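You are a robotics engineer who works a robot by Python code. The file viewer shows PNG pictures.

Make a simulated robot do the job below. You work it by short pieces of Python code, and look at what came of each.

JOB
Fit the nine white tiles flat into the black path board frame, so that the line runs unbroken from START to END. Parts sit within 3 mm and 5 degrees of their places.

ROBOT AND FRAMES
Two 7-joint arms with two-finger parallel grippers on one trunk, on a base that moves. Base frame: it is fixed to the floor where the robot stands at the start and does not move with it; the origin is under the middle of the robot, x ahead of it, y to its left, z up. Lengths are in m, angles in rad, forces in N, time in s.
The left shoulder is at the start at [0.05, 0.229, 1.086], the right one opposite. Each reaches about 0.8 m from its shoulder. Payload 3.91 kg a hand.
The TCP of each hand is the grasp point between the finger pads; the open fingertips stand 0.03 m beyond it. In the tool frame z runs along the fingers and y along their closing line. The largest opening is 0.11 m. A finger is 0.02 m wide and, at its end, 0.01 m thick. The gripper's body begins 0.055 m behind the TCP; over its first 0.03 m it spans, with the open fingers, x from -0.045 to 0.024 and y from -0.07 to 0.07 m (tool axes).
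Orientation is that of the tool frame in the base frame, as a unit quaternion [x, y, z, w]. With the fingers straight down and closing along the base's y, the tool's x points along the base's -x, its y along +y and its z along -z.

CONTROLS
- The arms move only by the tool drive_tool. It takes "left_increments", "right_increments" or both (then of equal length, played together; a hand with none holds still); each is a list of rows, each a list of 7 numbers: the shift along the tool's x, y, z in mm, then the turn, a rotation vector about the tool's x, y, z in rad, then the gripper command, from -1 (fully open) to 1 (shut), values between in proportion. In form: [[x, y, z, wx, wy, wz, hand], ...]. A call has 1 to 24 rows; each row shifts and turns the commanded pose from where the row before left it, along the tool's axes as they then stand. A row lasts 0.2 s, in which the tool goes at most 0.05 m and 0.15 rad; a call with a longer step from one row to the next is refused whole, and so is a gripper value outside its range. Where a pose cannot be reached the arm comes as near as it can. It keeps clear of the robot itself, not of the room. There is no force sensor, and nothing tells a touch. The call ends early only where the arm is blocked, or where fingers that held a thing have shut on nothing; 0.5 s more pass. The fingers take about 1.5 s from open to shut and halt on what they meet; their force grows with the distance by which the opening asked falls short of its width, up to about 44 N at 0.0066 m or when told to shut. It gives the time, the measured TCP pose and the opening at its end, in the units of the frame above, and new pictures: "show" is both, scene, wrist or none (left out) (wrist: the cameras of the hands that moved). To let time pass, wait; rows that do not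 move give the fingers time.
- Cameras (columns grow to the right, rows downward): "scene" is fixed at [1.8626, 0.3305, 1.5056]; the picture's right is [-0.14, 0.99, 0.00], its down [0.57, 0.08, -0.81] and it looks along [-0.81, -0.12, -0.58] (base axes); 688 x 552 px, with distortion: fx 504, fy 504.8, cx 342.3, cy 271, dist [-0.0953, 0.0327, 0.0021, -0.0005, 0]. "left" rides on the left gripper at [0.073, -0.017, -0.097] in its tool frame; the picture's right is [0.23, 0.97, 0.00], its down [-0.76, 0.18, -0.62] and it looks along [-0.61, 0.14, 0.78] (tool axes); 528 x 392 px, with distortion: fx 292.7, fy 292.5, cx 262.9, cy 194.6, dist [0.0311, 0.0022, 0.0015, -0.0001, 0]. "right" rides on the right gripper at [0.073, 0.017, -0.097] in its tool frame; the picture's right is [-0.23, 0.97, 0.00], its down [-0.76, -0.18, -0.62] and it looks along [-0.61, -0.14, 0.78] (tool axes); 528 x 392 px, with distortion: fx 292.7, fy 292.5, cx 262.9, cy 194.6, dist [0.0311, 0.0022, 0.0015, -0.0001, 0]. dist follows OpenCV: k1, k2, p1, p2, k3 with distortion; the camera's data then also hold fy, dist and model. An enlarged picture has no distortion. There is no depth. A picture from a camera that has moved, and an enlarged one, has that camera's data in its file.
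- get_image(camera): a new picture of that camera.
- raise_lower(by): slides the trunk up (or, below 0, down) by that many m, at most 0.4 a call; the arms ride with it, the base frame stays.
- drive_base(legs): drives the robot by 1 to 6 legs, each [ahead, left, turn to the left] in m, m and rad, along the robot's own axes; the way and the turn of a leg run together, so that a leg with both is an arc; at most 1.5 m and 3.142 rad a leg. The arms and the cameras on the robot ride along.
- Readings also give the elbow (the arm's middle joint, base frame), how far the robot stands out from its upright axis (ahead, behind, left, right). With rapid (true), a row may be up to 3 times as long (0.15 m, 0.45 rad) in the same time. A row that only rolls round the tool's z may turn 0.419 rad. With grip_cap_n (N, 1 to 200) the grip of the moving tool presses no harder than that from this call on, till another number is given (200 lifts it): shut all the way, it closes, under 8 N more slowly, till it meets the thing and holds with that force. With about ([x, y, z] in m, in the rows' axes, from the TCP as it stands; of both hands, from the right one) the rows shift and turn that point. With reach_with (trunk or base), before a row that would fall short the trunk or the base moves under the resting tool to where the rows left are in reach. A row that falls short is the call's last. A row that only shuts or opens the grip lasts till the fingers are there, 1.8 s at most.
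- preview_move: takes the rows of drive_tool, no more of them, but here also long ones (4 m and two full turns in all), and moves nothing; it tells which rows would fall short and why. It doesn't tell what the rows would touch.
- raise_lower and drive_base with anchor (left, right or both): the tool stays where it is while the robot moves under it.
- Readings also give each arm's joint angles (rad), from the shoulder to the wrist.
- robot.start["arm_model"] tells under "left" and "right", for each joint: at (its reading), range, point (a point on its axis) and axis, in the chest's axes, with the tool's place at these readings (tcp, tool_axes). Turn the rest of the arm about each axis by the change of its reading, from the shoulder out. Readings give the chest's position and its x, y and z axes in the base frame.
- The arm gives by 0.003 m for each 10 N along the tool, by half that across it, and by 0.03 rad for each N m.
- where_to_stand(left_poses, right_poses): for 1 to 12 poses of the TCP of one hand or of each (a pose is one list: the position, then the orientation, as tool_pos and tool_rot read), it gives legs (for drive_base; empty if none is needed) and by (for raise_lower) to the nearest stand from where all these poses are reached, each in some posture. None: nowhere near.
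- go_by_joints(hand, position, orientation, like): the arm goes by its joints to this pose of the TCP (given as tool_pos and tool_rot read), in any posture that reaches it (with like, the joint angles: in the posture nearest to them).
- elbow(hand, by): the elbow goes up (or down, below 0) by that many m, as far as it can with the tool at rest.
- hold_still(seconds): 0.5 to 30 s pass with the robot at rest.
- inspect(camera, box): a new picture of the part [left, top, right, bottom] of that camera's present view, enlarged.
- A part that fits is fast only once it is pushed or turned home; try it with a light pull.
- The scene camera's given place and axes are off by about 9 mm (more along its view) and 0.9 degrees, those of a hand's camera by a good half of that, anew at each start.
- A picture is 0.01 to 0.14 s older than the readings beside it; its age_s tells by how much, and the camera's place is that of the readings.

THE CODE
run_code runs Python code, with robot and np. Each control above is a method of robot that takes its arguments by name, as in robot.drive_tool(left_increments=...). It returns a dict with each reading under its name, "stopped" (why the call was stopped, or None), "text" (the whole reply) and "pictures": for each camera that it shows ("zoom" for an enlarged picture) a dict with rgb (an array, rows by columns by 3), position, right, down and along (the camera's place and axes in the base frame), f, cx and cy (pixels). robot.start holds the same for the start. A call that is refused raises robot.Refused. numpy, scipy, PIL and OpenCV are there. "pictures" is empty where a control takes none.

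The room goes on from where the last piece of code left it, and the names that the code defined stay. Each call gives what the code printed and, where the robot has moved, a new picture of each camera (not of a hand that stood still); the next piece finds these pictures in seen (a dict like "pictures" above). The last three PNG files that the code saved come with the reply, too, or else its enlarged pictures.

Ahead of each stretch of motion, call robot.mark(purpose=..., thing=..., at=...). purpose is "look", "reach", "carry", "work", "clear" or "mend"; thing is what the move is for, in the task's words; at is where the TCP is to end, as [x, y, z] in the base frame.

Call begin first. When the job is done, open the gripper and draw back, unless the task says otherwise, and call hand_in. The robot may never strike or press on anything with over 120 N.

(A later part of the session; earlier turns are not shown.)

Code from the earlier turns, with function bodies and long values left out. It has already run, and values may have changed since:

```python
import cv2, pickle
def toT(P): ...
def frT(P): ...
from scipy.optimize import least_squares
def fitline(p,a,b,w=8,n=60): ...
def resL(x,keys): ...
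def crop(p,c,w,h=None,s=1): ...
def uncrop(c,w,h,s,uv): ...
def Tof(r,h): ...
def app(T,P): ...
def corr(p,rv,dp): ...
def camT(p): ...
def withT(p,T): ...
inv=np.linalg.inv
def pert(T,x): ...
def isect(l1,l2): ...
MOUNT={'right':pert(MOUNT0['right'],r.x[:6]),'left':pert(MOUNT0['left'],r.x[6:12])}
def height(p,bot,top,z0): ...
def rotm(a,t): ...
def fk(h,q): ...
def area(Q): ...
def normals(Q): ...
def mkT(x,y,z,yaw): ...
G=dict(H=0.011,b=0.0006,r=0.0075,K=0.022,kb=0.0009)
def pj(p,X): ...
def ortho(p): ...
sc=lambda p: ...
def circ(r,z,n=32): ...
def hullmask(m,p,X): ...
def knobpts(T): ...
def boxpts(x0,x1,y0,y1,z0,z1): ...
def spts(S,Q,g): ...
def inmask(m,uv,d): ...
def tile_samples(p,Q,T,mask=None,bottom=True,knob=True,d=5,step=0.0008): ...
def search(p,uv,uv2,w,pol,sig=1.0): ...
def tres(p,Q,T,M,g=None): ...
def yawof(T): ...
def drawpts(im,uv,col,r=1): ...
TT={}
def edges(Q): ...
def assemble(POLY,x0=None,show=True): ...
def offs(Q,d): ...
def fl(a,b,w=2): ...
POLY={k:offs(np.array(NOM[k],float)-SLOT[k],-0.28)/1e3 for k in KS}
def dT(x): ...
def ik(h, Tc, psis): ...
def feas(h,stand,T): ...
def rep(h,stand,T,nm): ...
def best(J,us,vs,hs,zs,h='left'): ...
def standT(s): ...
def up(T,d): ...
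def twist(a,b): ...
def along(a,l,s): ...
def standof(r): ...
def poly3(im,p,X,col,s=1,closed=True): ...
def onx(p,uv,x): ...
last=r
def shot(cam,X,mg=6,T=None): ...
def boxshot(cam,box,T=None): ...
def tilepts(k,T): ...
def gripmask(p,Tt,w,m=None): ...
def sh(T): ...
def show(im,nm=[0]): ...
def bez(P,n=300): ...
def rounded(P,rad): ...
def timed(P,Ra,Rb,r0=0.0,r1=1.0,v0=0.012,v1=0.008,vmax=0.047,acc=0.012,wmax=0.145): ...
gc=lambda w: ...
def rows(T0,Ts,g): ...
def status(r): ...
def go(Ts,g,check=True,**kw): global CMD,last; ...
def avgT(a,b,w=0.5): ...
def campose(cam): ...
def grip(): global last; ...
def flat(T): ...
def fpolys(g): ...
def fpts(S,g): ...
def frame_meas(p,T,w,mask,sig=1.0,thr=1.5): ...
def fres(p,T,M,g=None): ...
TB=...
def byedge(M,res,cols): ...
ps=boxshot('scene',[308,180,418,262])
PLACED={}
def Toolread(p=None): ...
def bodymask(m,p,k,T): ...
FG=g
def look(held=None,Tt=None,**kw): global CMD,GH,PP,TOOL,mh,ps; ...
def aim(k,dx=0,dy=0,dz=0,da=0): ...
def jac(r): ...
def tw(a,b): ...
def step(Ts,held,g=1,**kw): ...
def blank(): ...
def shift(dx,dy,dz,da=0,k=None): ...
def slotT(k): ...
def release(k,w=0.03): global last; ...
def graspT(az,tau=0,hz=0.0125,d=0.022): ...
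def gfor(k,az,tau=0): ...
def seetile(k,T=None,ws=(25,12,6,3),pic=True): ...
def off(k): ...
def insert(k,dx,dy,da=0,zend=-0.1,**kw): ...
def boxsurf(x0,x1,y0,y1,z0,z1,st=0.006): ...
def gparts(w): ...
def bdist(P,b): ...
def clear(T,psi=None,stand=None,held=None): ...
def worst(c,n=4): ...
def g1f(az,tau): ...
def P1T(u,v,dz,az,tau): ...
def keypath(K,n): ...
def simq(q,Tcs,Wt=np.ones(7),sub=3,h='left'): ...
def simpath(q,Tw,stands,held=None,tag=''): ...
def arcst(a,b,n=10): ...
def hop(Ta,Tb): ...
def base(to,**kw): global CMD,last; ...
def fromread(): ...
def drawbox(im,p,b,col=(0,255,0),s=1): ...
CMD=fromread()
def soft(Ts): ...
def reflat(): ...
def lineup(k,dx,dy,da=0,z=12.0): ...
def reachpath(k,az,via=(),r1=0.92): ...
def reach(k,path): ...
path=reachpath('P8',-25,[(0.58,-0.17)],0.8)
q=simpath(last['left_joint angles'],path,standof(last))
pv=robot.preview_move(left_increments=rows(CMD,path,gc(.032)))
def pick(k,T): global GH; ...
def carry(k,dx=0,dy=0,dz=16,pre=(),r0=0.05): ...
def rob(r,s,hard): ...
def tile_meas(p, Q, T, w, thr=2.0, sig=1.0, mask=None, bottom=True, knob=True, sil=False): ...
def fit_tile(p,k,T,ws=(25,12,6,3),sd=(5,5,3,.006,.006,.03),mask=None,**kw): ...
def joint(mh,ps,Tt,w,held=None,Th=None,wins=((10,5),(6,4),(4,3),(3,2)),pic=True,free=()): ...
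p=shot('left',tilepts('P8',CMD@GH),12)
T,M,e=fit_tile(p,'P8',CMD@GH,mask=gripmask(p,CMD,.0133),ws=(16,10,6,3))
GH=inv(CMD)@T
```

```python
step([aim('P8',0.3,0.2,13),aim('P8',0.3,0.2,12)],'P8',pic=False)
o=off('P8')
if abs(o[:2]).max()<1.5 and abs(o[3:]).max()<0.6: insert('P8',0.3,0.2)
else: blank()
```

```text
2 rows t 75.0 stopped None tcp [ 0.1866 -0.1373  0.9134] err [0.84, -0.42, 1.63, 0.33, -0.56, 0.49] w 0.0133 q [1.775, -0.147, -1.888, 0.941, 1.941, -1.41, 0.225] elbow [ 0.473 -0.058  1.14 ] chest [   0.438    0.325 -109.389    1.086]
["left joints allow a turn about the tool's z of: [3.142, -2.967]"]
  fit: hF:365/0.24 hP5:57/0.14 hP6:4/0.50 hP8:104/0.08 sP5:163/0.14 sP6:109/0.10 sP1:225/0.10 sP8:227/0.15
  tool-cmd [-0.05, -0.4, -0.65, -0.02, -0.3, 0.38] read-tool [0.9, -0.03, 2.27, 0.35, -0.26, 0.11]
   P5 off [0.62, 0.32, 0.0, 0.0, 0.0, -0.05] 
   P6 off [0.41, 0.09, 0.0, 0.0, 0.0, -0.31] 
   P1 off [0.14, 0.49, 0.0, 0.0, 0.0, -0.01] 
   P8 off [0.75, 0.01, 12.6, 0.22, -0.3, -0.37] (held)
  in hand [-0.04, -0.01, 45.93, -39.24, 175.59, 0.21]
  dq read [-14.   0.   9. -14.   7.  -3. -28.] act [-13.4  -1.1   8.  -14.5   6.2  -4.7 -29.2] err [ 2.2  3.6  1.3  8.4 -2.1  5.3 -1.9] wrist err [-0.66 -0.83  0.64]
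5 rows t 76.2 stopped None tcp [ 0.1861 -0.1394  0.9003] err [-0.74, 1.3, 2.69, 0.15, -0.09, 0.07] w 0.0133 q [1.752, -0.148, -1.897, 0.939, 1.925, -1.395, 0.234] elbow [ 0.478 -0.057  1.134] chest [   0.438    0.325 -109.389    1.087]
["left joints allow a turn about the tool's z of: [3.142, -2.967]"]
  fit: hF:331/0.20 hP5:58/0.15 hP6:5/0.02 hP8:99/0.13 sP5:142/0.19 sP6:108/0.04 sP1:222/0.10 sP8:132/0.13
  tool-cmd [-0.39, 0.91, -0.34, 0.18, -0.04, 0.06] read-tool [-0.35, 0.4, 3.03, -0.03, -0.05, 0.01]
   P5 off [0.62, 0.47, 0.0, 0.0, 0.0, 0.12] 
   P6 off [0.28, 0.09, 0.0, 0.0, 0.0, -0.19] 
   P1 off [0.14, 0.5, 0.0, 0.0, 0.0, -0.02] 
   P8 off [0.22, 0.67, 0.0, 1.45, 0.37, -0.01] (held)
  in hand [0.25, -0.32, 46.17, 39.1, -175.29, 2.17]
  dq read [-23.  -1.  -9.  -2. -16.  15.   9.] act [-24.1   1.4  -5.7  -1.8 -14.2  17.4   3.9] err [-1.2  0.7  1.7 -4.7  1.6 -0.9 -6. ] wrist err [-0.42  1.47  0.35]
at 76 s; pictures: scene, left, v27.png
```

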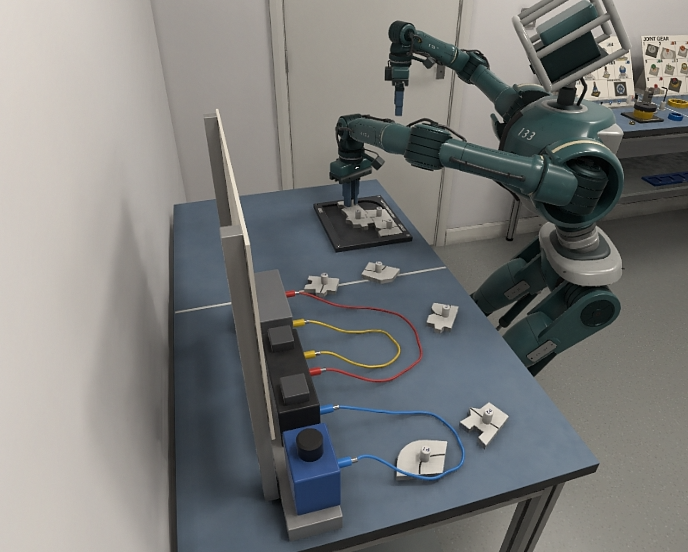

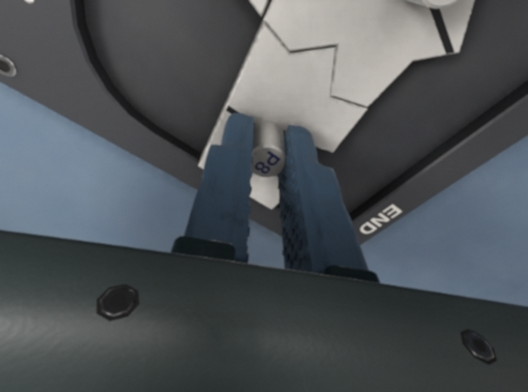

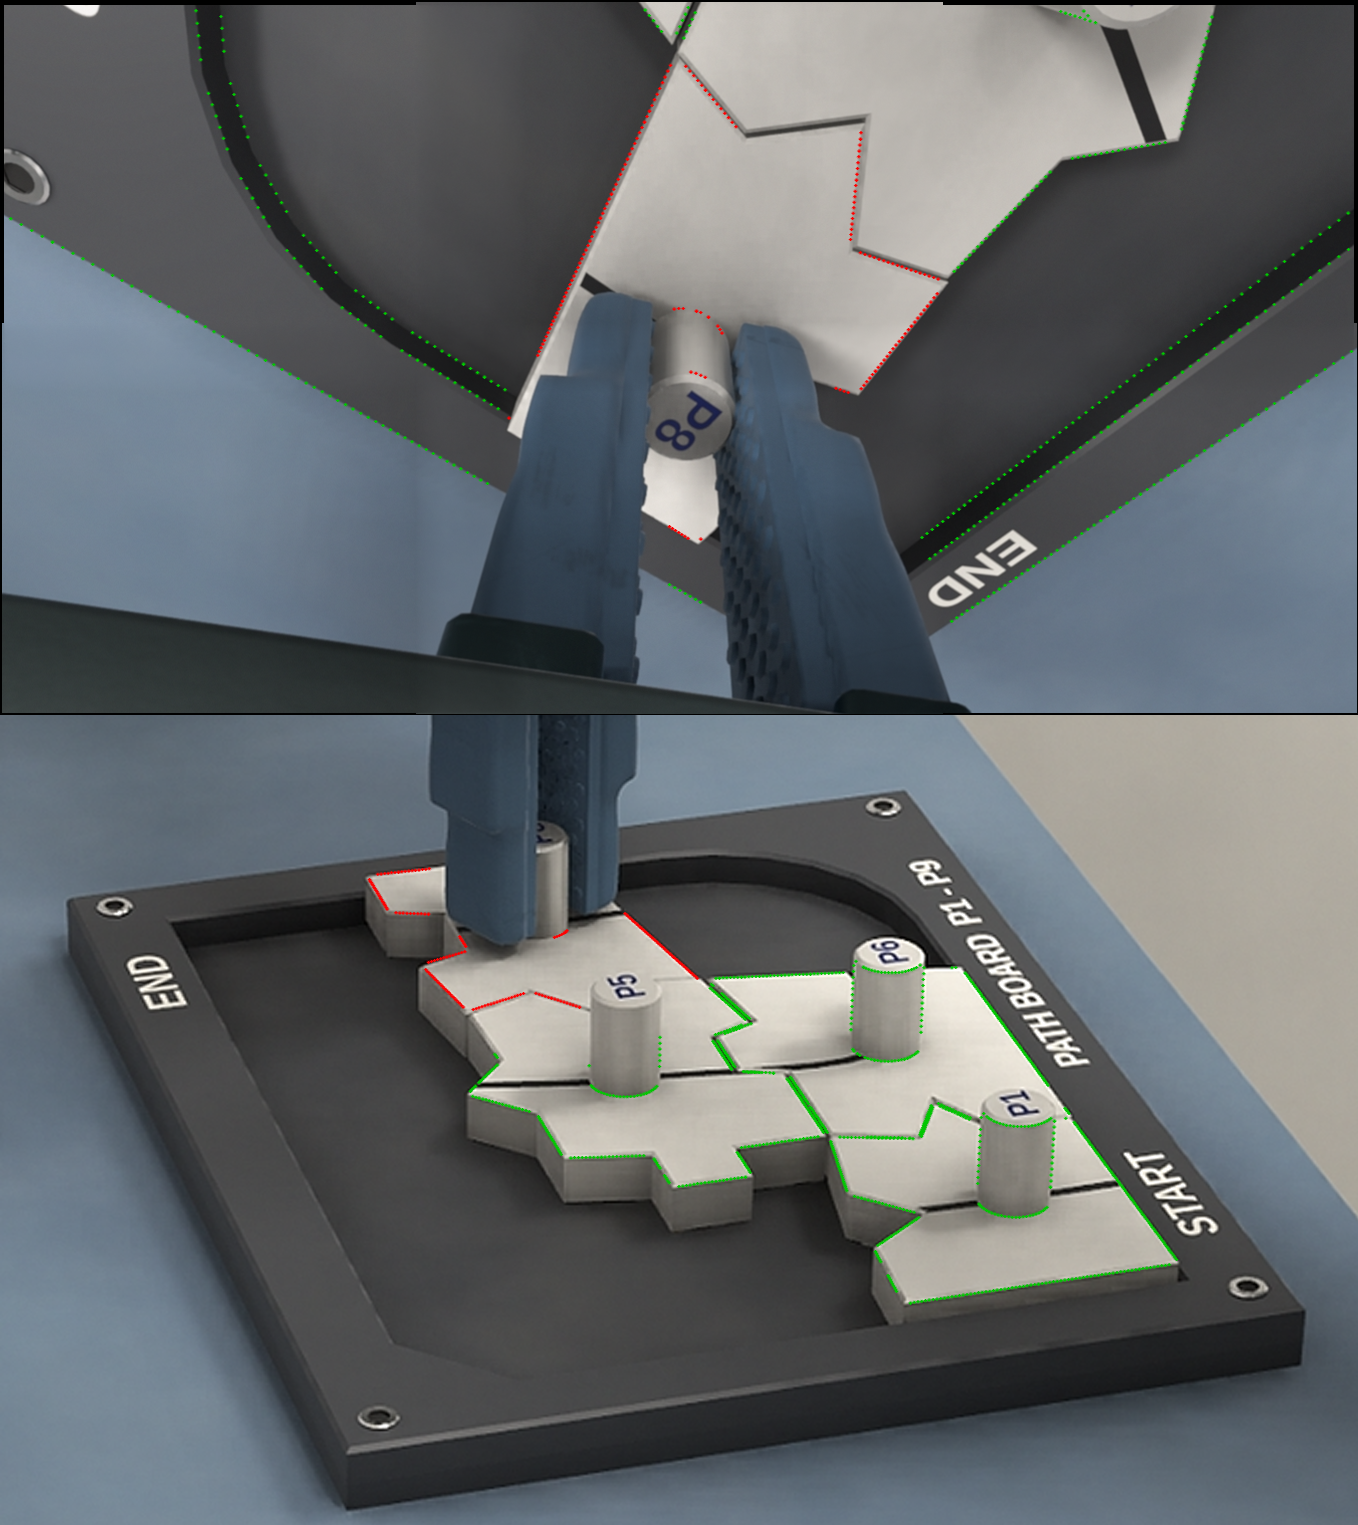

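```python
_tm=tile_meas
def tile_meas(p,Q,T,w,thr=2.0,sig=1.0,mask=None,bottom=True,knob=True,sil=False):
    S,m,nr=_tm(p,Q,T,w,thr,sig,mask,bottom,knob,sil)
    if len(S) and not sil:
        P=lambda S:pj(p,app(T,spts(S,Q,G)));a=S.copy();a[:,0]=0;b=S.copy();b[:,0]=2;hh=((P(b)-P(a))*nr).sum(1)
        ok=~((S[:,0]<2)&(hh>0)&(hh<2*w+1));S,m,nr=S[ok],m[ok],nr[ok]
    return S,m,nr
GH=dT(np.r_[-0.02e-3,-0.02e-3,45.88e-3,np.radians([-39.25,175.62,0.25])])
look('P8',pic=False);blank()
```

```text
fit: hF:333/0.20 hP5:58/0.12 hP6:5/0.02 hP8:37/0.11 sP5:142/0.17 sP6:109/0.04 sP1:222/0.10 sP8:135/0.29
  tool-cmd [0.02, -0.05, -0.01, -0.02, -0.01, -0.01] read-tool [-0.37, 0.45, 3.04, -0.01, -0.05, 0.02]
   P5 off [0.6, 0.45, 0.0, 0.0, 0.0, 0.1] 
   P6 off [0.29, 0.09, 0.0, 0.0, 0.0, -0.2] 
   P1 off [0.14, 0.5, 0.0, 0.0, 0.0, -0.02] 
   P8 off [0.35, 1.01, 0.15, 1.24, 0.3, 0.44] (held)
  in hand [-0.03, -0.03, 46.03, 38.44, -175.47, 1.79]
at 76 s; pictures: v28.png
```

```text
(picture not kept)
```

```python
GH=dT(np.r_[-0.02e-3,-0.02e-3,45.88e-3,np.radians([-39.25,175.62,0.25])]);PP['P8']=TOOL@GH;print(off('P8'))
def overlay(p,s=2,ks=None):
    im=cv2.resize(p['rgb'],None,fx=s,fy=s,interpolation=cv2.INTER_CUBIC)
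    for k in ks or PP:
        for a,b in edges(POLY[k]):
            n=max(2,int(np.linalg.norm(a-b)/0.003));drawpts(im,(pj(p,app(PP[k],np.c_[np.linspace(a,b,n),np.full(n,0.0104)]))+.5)*s-.5,(255,0,0))
    return im
show(overlay(ps,5)[650:1450,800:2000])
```

```text
[ 0.34  1.01  0.31  0.06 -0.38 -0.05]
at 76 s; pictures: v29.png
```

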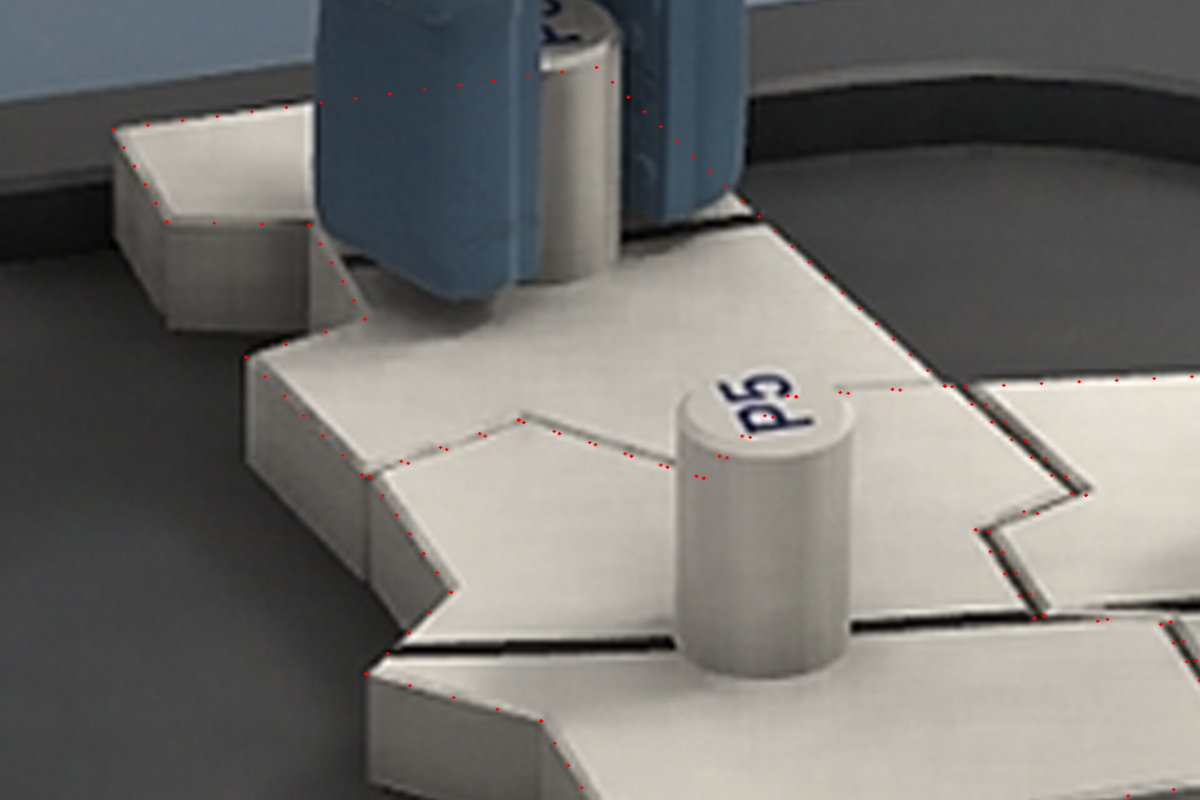

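```python
_joint=joint
def joint(mh,ps,Tt,w,held=None,Th=None,rigid=False,**kw):
    T2,P,g=_joint(mh,ps,Tt,w,held,Th,**kw)
    if held:
        Tr=T2@inv(Tt)@Th;print('   by known grip',sh(inv(slotT(held))@Tr))
        if rigid:P[held]=Tr
    return T2,P,g
step([shift(0,-0.75,-0.3)],'P8',rigid=True,pic=False);blank()
```

```text
1 rows t 76.6 stopped None tcp [ 0.1878 -0.1382  0.9024] err [1.31, 0.69, 0.63, -0.01, -0.05, 0.02] w 0.0133 q [1.752, -0.148, -1.895, 0.942, 1.923, -1.395, 0.236] elbow [ 0.478 -0.057  1.134] chest [   0.438    0.325 -109.389    1.087]
["left joints allow a turn about the tool's z of: [3.142, -2.967]"]
  fit: hF:332/0.20 hP5:57/0.11 hP6:6/0.02 hP8:37/0.11 sP5:140/0.15 sP6:108/0.04 sP1:222/0.10 sP8:133/0.13
  tool-cmd [0.34, 0.1, -0.29, 0.02, 0.04, 0.04] read-tool [0.97, 0.59, 0.92, -0.03, -0.08, -0.01]
   P5 off [0.57, 0.45, 0.0, 0.0, 0.0, 0.11] 
   P6 off [0.26, 0.1, 0.0, 0.0, 0.0, -0.16] 
   P1 off [0.14, 0.5, 0.0, 0.0, 0.0, -0.02] 
   P8 off [0.01, 0.19, 0.14, 0.18, -0.1, -0.05] (held)
   by known grip [-0.04, 0.18, 0.29, 0.03, -0.36, -0.09]
  in hand [-0.02, -0.02, 45.88, -39.25, 175.62, 0.25]
  dq read [ 0.  0.  2.  3. -2.  0.  2.] act [ 0.1  2.   1.7  5.3 -1.6 -0.4  2.9] err [ 0.7  1.1  0.3  1.5  0.5 -0.8 -0.4] wrist err [-0.27  0.05  0.29]
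at 77 s; pictures: scene, v30.png
```

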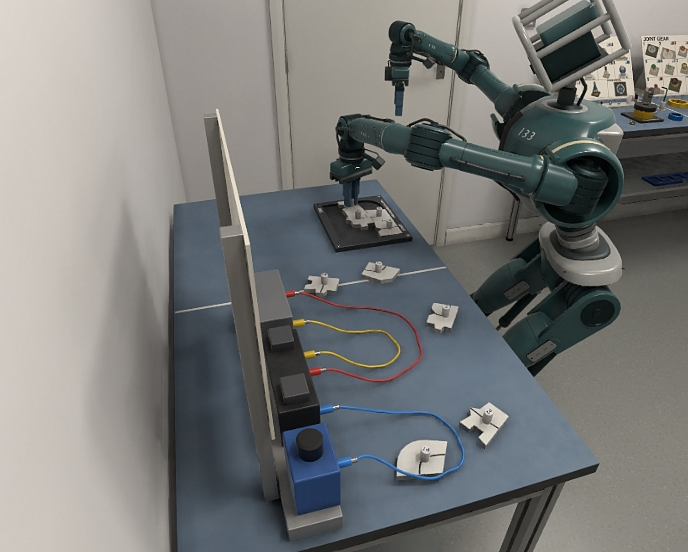

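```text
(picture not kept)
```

```python
def nexttile(prev,k,az,**kw):
    global T
    reflat();path=reachpath(k,az,**kw);q=simpath(last['left_joint angles'],path,standof(last));simpath(q,hop(path[-1],slotT(k)@inv(TT[k])@path[-1]),standof(last))
    pv=robot.preview_move(left_increments=rows(CMD,path,gc(.032)));assert 'every row' in pv['text'],pv['text']
    release(prev,0.03);reach(k,path);T=seetile(k,ws=(40,25,12,6,3))
nexttile('P8','P4',130)
```

```text
q [ 2.38  1.62 -2.37  2.28  1.55 -1.6   1.71] marg j3 0.20 step 0.22 err 0 elbz 1.08 chest 0.38 rail-table:101 box-table:101 body-table:124
 q [ 1.76  0.05 -1.91  1.04  1.9  -1.39 -0.52] marg j3 0.23 step 0.18 err 0 elbz 1.08 chest 0.42 rail-table:107 box-table:107 body-table:130
t 77.2 stopped None tcp [ 0.1866 -0.139   0.899 ] err [-0.38, 0.86, 4.32, -0.07, 0.02, -0.01] w 0.0305 q [1.751, -0.148, -1.897, 0.944, 1.923, -1.393, 0.237] elbow [ 0.476 -0.061  1.134] chest [   0.438    0.325 -109.389    1.086]
["left joints allow a turn about the tool's z of: [3.142, -2.967]"]
18 rows t 81.2 stopped None tcp [ 0.6834 -0.0888  0.8922] err [-1.61, -1.13, 3.75, -0.11, 0.03, -0.09] w 0.0305 q [2.217, 1.62, -2.218, 2.269, 1.548, -1.588, 1.696] elbow [0.926 0.091 1.079] chest [   0.438    0.325 -109.389    1.087]
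["left joints allow a turn about the tool's z of: [4.712, -1.222]"]
  P4 res 0.09 table [684.25, -86.3, 852.76, -0.15, -0.14, -37.95] in tool [-0.23, 1.11, 43.19, 18.87, 178.82, 0.11]
at 81 s; pictures: scene, left, v31.png
```

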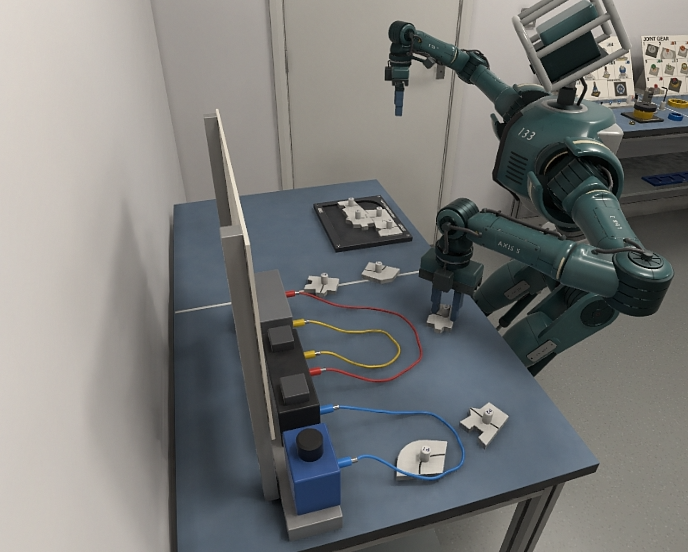

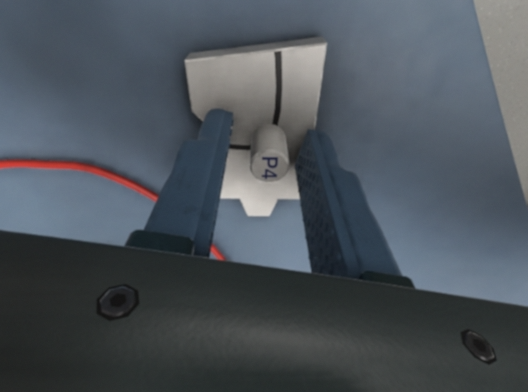

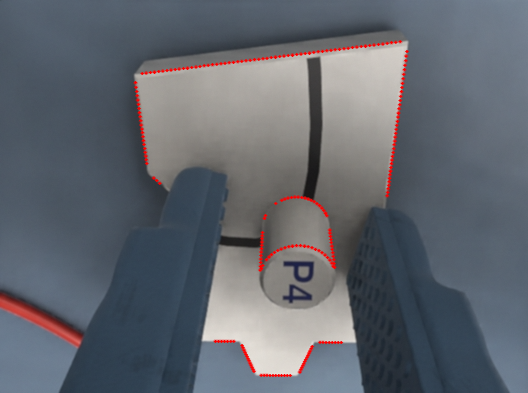

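```python
def carry(k,dx=0,dy=0,dz=16,pre=(),r0=0.02):
    Tg=aim(k,dx,dy,dz);robot.mark(purpose='carry',thing='white tile '+k,at=aim(k)[:3,3].tolist())
    a,b=CMD[:3,3],Tg[:3,3];hz=aim(k,0,0,62)[2,3];a1=pre[-1] if len(pre) else a
    path=soft(timed(rounded([a]+list(pre)+[np.r_[a1[:2],hz],np.r_[b[:2],hz],b],[0.008]*len(pre)+[0.035,0.035]),CMD[:3,:3],Tg[:3,:3],r0,0.95,v1=0.006))
    simpath(last['left_joint angles'],path,standof(last),k);go(path,1)
    reflat();look(k,avgT(CMD,fromread()),wins=((18,8),(10,5),(6,4),(4,3),(3,2)))
pick('P4',T);carry('P4',0.3,0.2,17)
```

```text
t 82.0 stopped None tcp [ 0.684  -0.0888  0.8927] err [-1.96, -0.72, 3.25, -0.11, 0.03, -0.09] w 0.013 q [2.218, 1.62, -2.217, 2.269, 1.552, -1.592, 1.696] elbow [0.926 0.091 1.079] chest [   0.438    0.325 -109.389    1.087]
["left joints allow a turn about the tool's z of: [4.712, -1.222]"]
  P4 res 0.08 table [683.46, -87.04, 851.77, -0.17, -0.13, -37.95] in tool [-0.28, 0.03, 44.18, 18.88, 178.82, 0.16]
 q [ 1.76  0.06 -1.84  1.04  1.86 -1.45 -0.51] marg j4 0.24 step 0.18 err 0 elbz 1.08 chest 0.42 rail-table:119 box-table:119 body-table:142
23 rows t 86.7 stopped None tcp [ 0.2572 -0.196   0.9149] err [1.41, 1.56, 3.43, -0.04, -0.09, 0.13] w 0.013 q [1.724, 0.075, -1.791, 1.042, 1.806, -1.473, -0.506] elbow [ 0.539 -0.091  1.129] chest [   0.438    0.325 -109.389    1.087]
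["left joints allow a turn about the tool's z of: [2.443, -3.665]"]
  fit: hF:135/0.14 hP5:64/0.07 hP6:62/0.05 hP1:8/0.07 hP8:59/0.06 hP4:150/0.08 sP5:86/0.06 sP6:108/0.07 sP1:225/0.08 sP8:86/0.10 sP4:267/0.09
  tool-cmd [0.4, 1.05, 0.91, -0.18, -0.0, -0.07] read-tool [1.0, 0.5, 2.53, 0.14, -0.09, 0.21]
   P5 off [0.44, 0.35, 0.0, 0.0, 0.0, 0.07] 
   P6 off [0.23, 0.07, 0.0, 0.0, 0.0, -0.19] 
   P1 off [0.13, 0.49, 0.0, 0.0, 0.0, 0.03] 
   P8 off [-0.07, 0.03, 0.0, 0.0, 0.0, -0.07] 
   P4 off [0.19, 1.41, 16.06, -0.01, -0.02, 0.03] (held)
   by known grip [0.15, 1.45, 16.1, 0.18, -0.04, 0.07]
  in hand [-0.33, 0.0, 44.21, 18.81, 178.83, 0.45]
at 87 s; pictures: scene, left, v32.png
```

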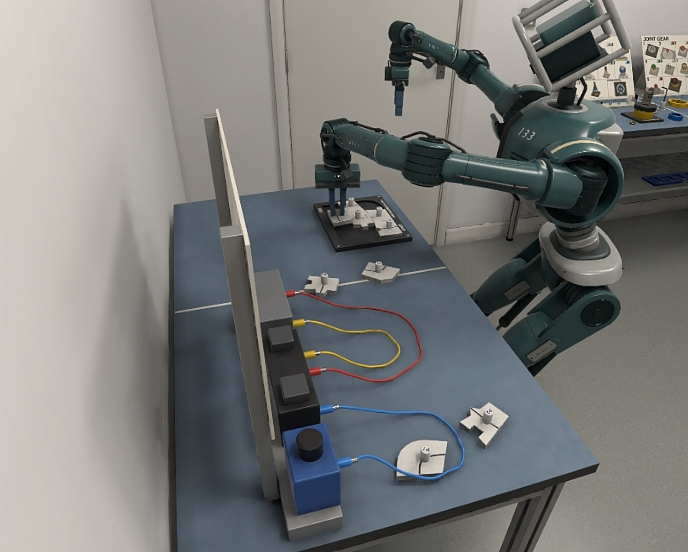

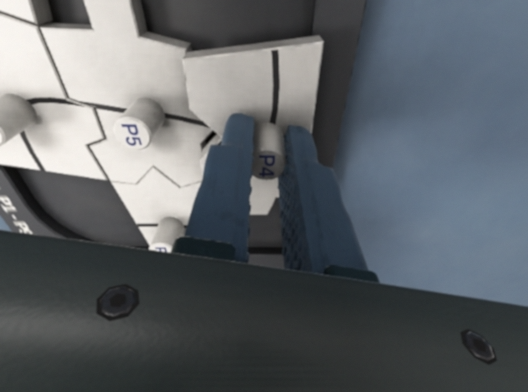

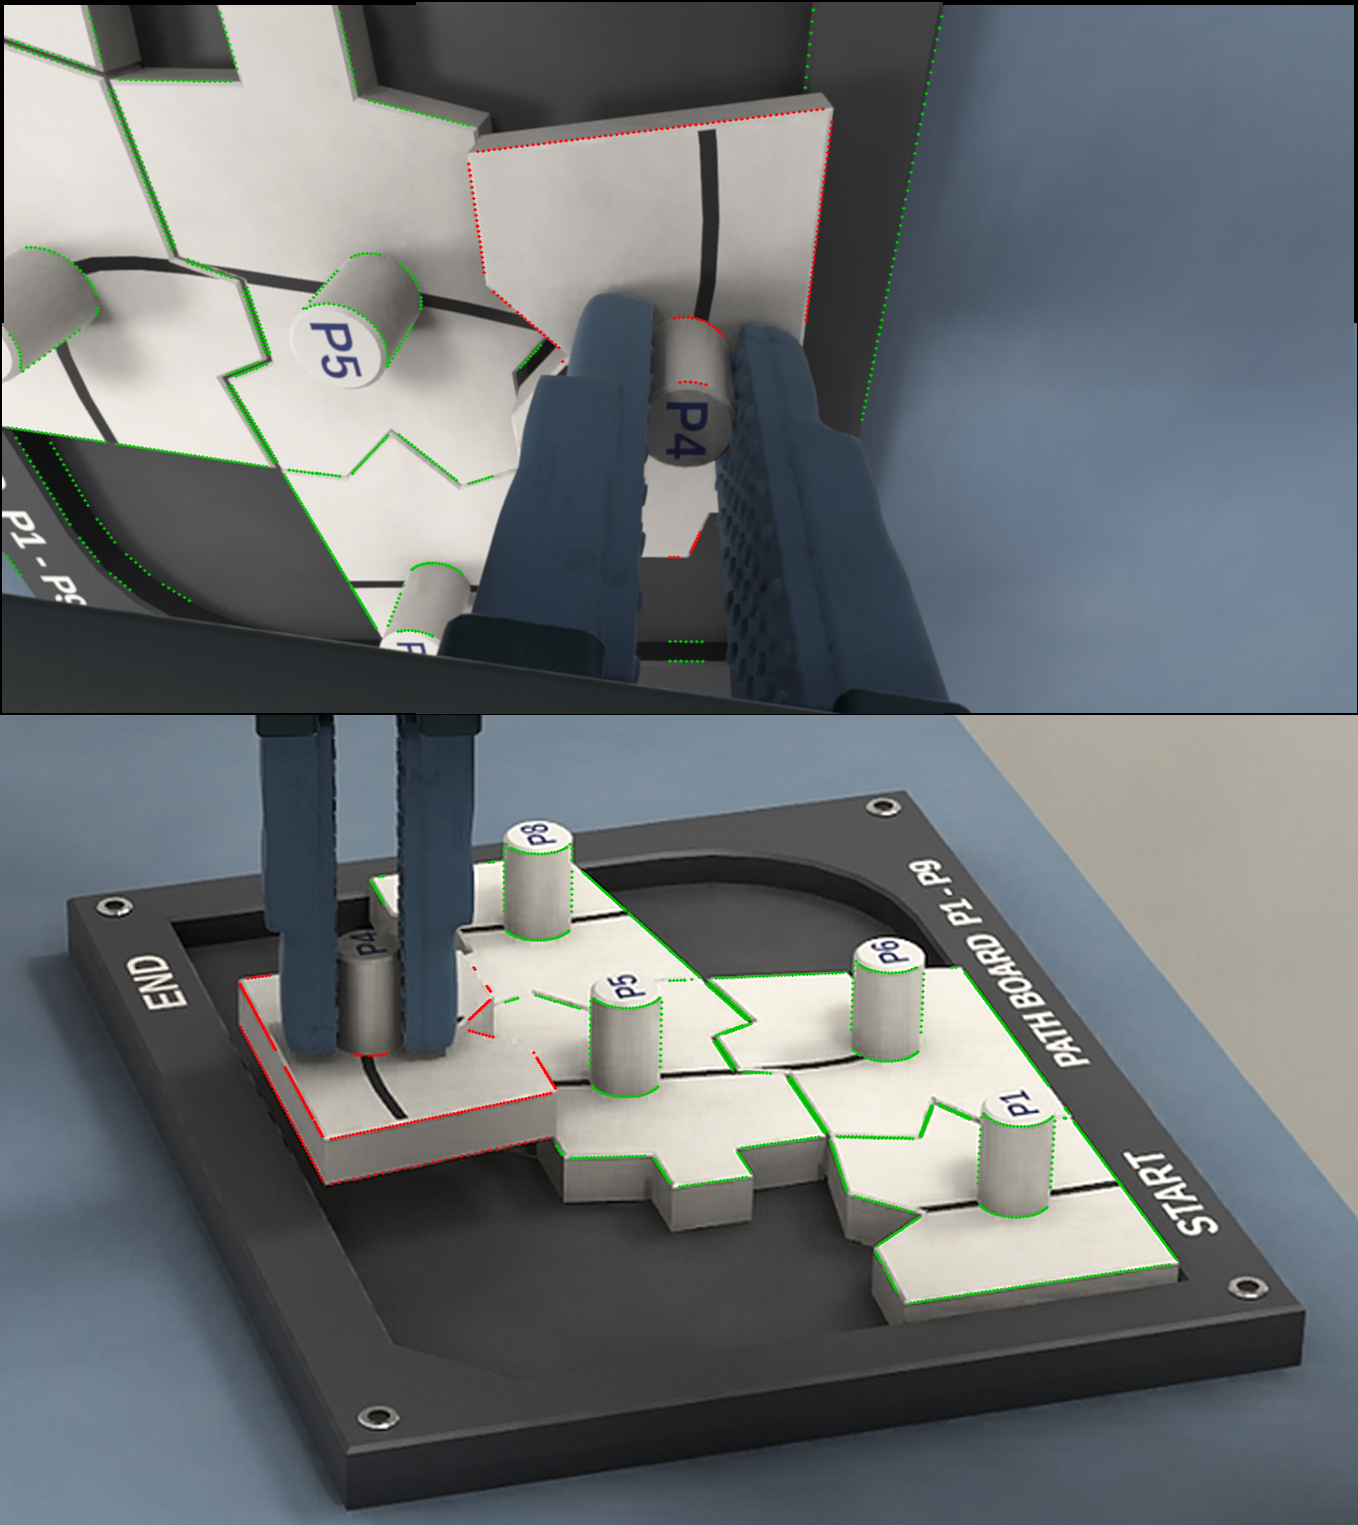

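```python
def insert(k,dx,dy,da=0,zend=-0.2,**kw):
    o=off(k);zs=[z for z in(13.5,11.5,9,6,2.5) if z<o[2]-0.5]+[zend];reflat()
    step([shift(dx-o[0],dy-o[1],z-o[2],da-o[5]) for z in zs],k,rigid=True,**kw)
insert('P4',0.15,0.15)
```

```text
6 rows t 88.1 stopped None tcp [ 0.2571 -0.1939  0.8984] err [0.7, -0.2, 2.76, 0.14, -0.09, 0.18] w 0.013 q [1.698, 0.079, -1.798, 1.054, 1.787, -1.449, -0.496] elbow [ 0.539 -0.09   1.124] chest [   0.438    0.325 -109.389    1.087]
["left joints allow a turn about the tool's z of: [2.443, -3.665]"]
  fit: hF:83/0.14 hP5:65/0.07 hP6:52/0.05 hP1:10/0.11 hP8:34/0.05 hP4:109/0.08 sP5:84/0.06 sP6:108/0.09 sP1:227/0.07 sP8:90/0.10 sP4:147/0.07
  tool-cmd [-0.11, -0.73, -0.24, 0.06, 0.07, -0.05] read-tool [0.81, 0.53, 3.0, 0.08, -0.16, 0.22]
   P5 off [0.36, 0.0, 0.0, 0.0, 0.0, 0.14] 
   P6 off [0.21, 0.06, 0.0, 0.0, 0.0, -0.2] 
   P1 off [0.14, 0.49, 0.0, 0.0, 0.0, 0.06] 
   P8 off [-0.11, 0.02, 0.0, 0.0, 0.0, -0.16] 
   P4 off [0.03, -0.6, 0.08, 0.1, 0.1, 0.07] (held)
   by known grip [0.05, -0.62, 0.04, -0.05, 0.06, 0.05]
  in hand [-0.33, 0.0, 44.21, 18.81, 178.83, 0.45]
  dq read [-26.   4.  -7.  12. -19.  24.  10.] act [-26.9   0.9  -7.7   9.5 -18.8  22.7  10. ] err [ 0.8 -0.  -0.   2.1  0.8 -1.5  2.8] wrist err [ 0.21 -0.6   0.23]
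at 88 s; pictures: scene, left, v33.png
```

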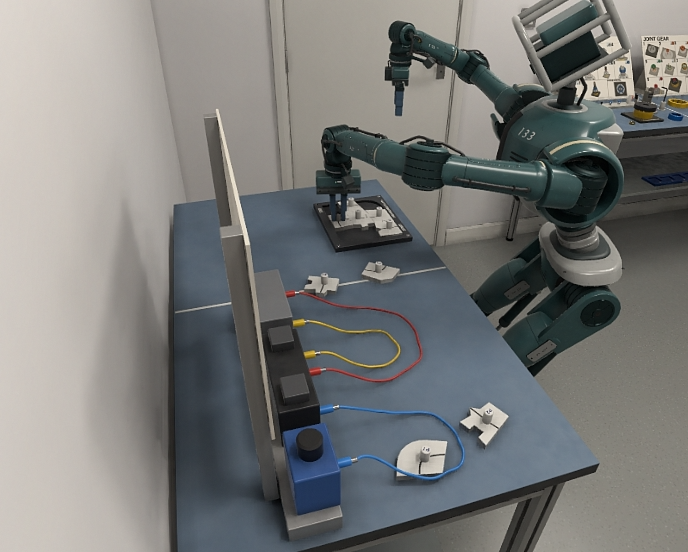

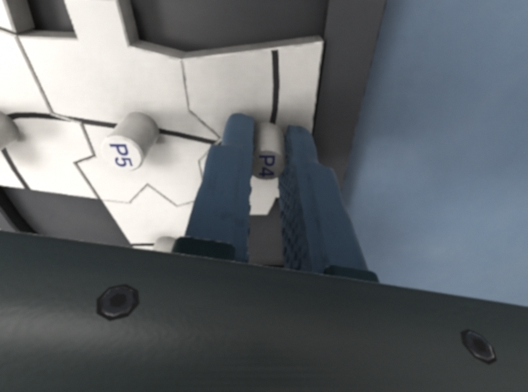

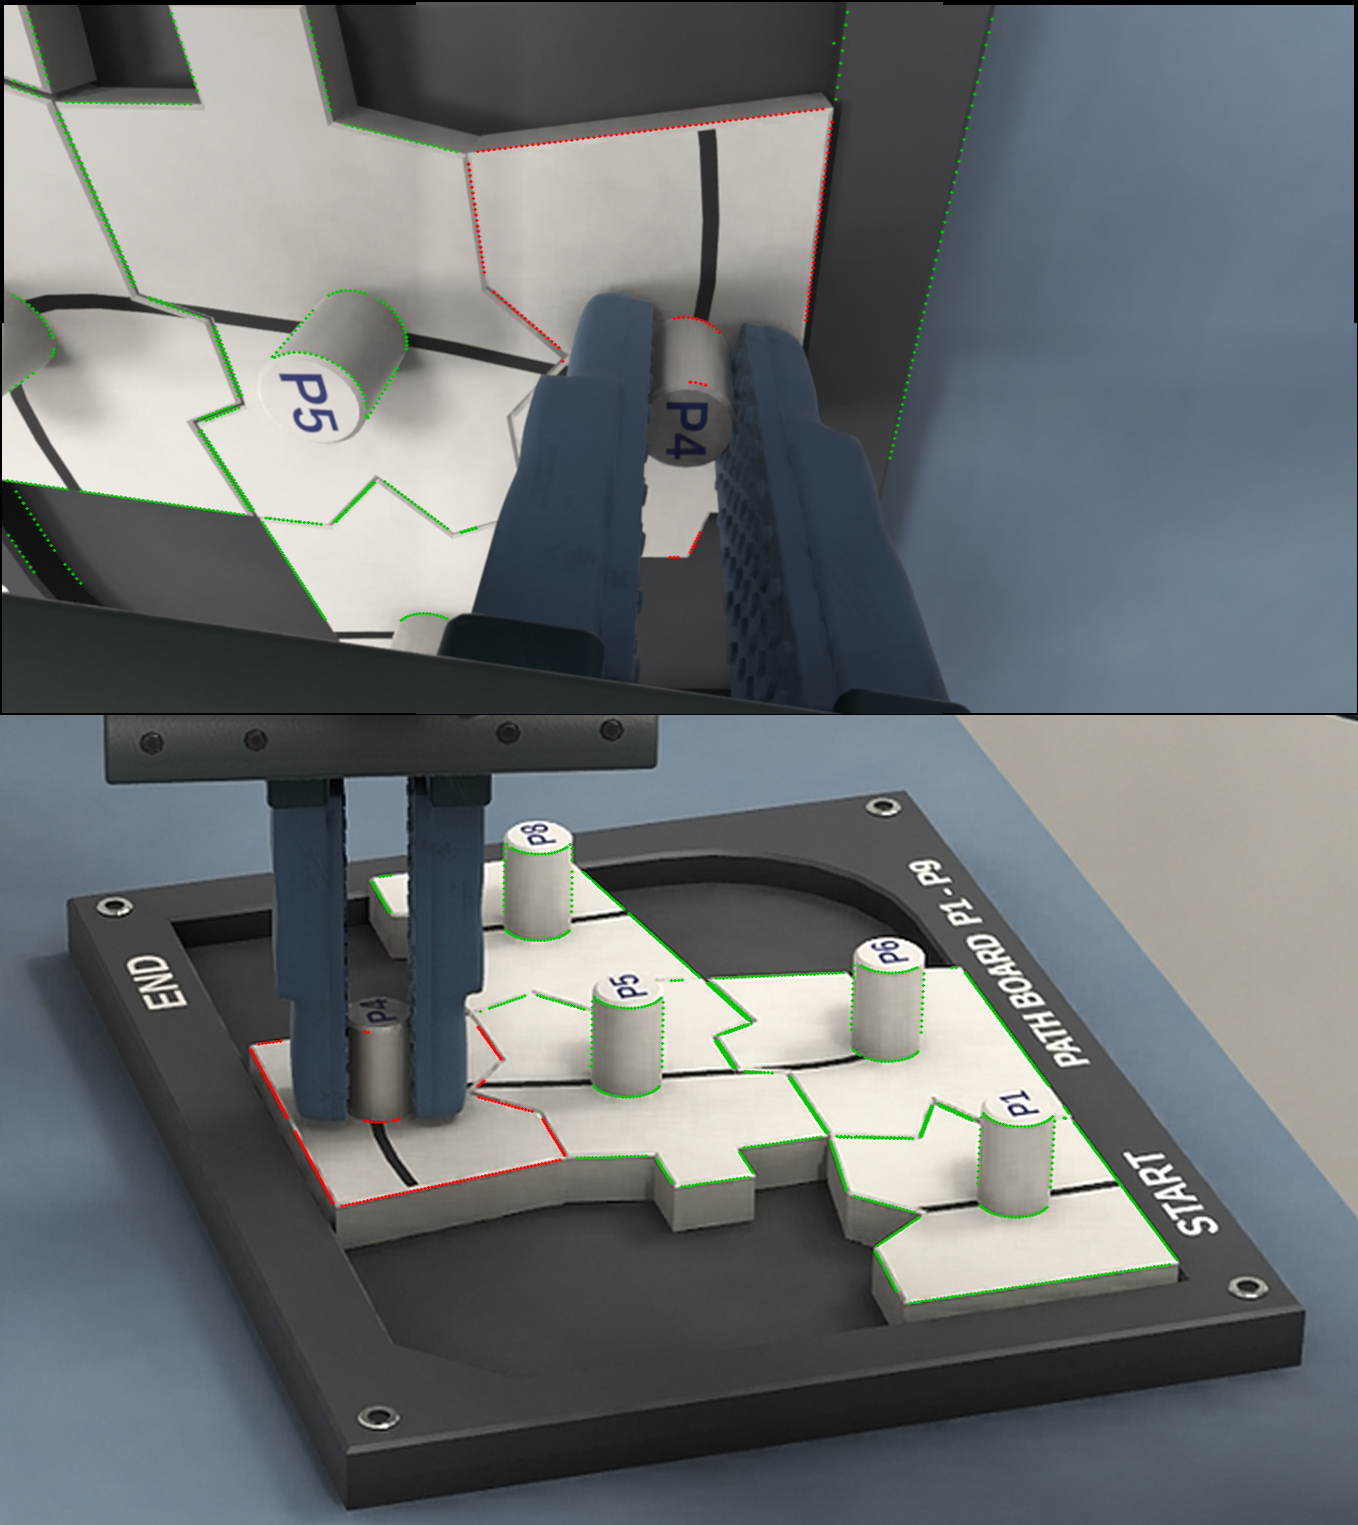

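```python
nexttile('P4','P2',100)
```

```text
q [ 2.1   1.89 -1.92  1.6   1.41 -1.73  0.24] marg j6 0.10 step 0.18 err 0 elbz 1.04 chest 0.43 rail-table:101 box-table:101 body-table:124
 q [ 1.79  0.35 -1.84  1.59  1.77 -1.38 -0.31] marg j6 0.10 step 0.14 err 0 elbz 1.04 chest 0.44 rail-table:107 box-table:107 body-table:130
t 88.9 stopped None tcp [ 0.2559 -0.1923  0.898 ] err [-0.75, -0.81, 3.39, 0.18, -0.03, -0.0] w 0.0301 q [1.696, 0.075, -1.798, 1.051, 1.785, -1.45, -0.496] elbow [ 0.536 -0.091  1.123] chest [   0.438    0.325 -109.389    1.087]
["left joints allow a turn about the tool's z of: [2.443, -3.665]"]
21 rows t 93.6 stopped None tcp [ 0.9415 -0.1338  0.8964] err [1.0, -0.83, -0.45, -0.26, 0.01, 0.03] w 0.0333 q [2.039, 1.88, -1.885, 1.593, 1.431, -1.71, 0.237] elbow [0.939 0.163 1.046] chest [   0.436    0.325 -109.389    1.088]
["left joints allow a turn about the tool's z of: [3.142, -2.793]"]
  P2 res 0.13 table [944.95, -136.02, 849.26, -0.26, -0.04, -64.34] in tool [-1.74, 2.15, 46.69, 24.5, 178.14, 0.26]
at 94 s; pictures: scene, left, v34.png
```

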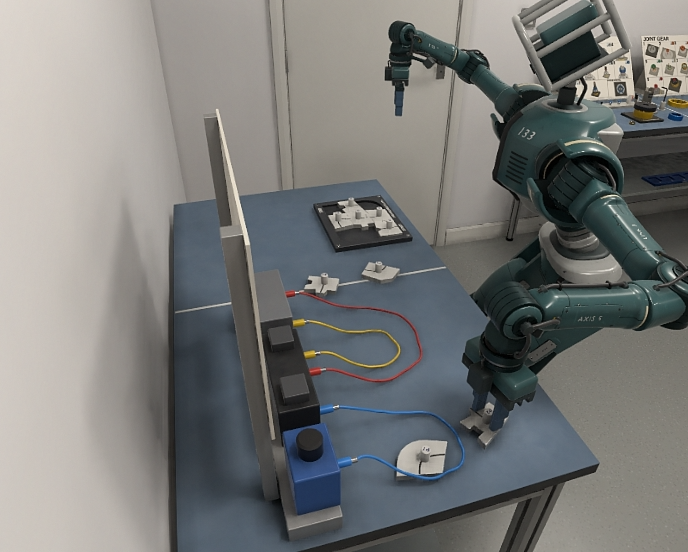

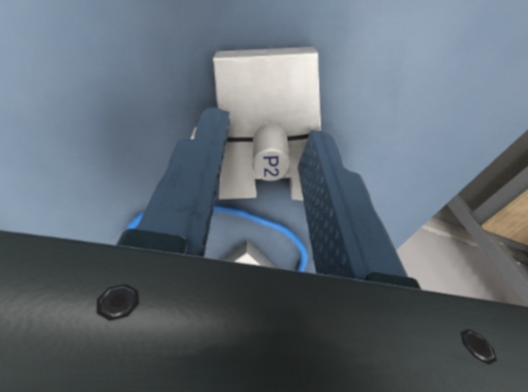

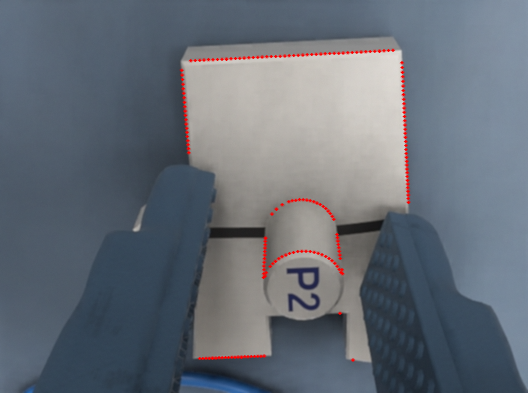

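```python
pick('P2',T);carry('P2',0.0,0.2,16.5)
```

```text
t 94.3 stopped None tcp [ 0.9417 -0.1338  0.8964] err [1.03, -0.69, -0.45, -0.26, 0.01, 0.03] w 0.0131 q [2.039, 1.88, -1.885, 1.593, 1.431, -1.71, 0.237] elbow [0.939 0.163 1.046] chest [   0.436    0.325 -109.389    1.088]
["left joints allow a turn about the tool's z of: [3.142, -2.793]"]
  P2 res 0.08 table [942.71, -136.31, 849.36, -0.27, 0.02, -64.55] in tool [-1.64, -0.1, 46.59, 24.18, 178.22, 0.33]
 q [ 1.79  0.37 -1.78  1.6   1.77 -1.44 -0.31] marg j6 0.09 step 0.15 err 0 elbz 1.05 chest 0.44 rail-table:119 box-table:119 body-table:142
21 rows t 98.7 stopped None tcp [ 0.3311 -0.1349  0.9166] err [1.34, -0.04, 3.65, -0.07, 0.15, -0.16] w 0.0131 q [1.749, 0.374, -1.738, 1.599, 1.728, -1.47, -0.297] elbow [ 0.627 -0.106  1.135] chest [   0.435    0.325 -109.389    1.087]
["left joints allow a turn about the tool's z of: [2.618, -3.316]"]
  fit: hF:287/0.17 hP6:64/0.04 hP1:142/0.07 hP4:112/0.08 hP2:130/0.06 sP6:79/0.05 sP1:140/0.17 sP8:153/0.16 sP4:189/0.07 sP2:250/0.08
  tool-cmd [0.28, -0.33, 0.95, -0.31, 0.2, -0.21] read-tool [1.06, 0.27, 2.71, 0.25, -0.05, 0.05]
   P5 off [0.12, -0.02, 0.0, 0.0, 0.0, 0.0] 
   P6 off [0.2, 0.13, 0.0, 0.0, 0.0, -0.3] 
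   P1 off [0.08, 0.66, 0.0, 0.0, 0.0, 0.01] 
   P8 off [-0.1, -0.01, 0.0, 0.0, 0.0, 0.05] 
   P4 off [-0.08, -0.54, 0.0, 0.0, 0.0, 0.17] 
   P2 off [-0.44, 0.29, 15.62, 0.24, 0.16, 0.15] (held)
   by known grip [-0.44, 0.25, 15.54, 0.35, 0.11, 0.21]
  in hand [-1.63, -0.07, 46.52, 24.09, 178.27, 0.51]
at 99 s; pictures: scene, left, v35.png
```

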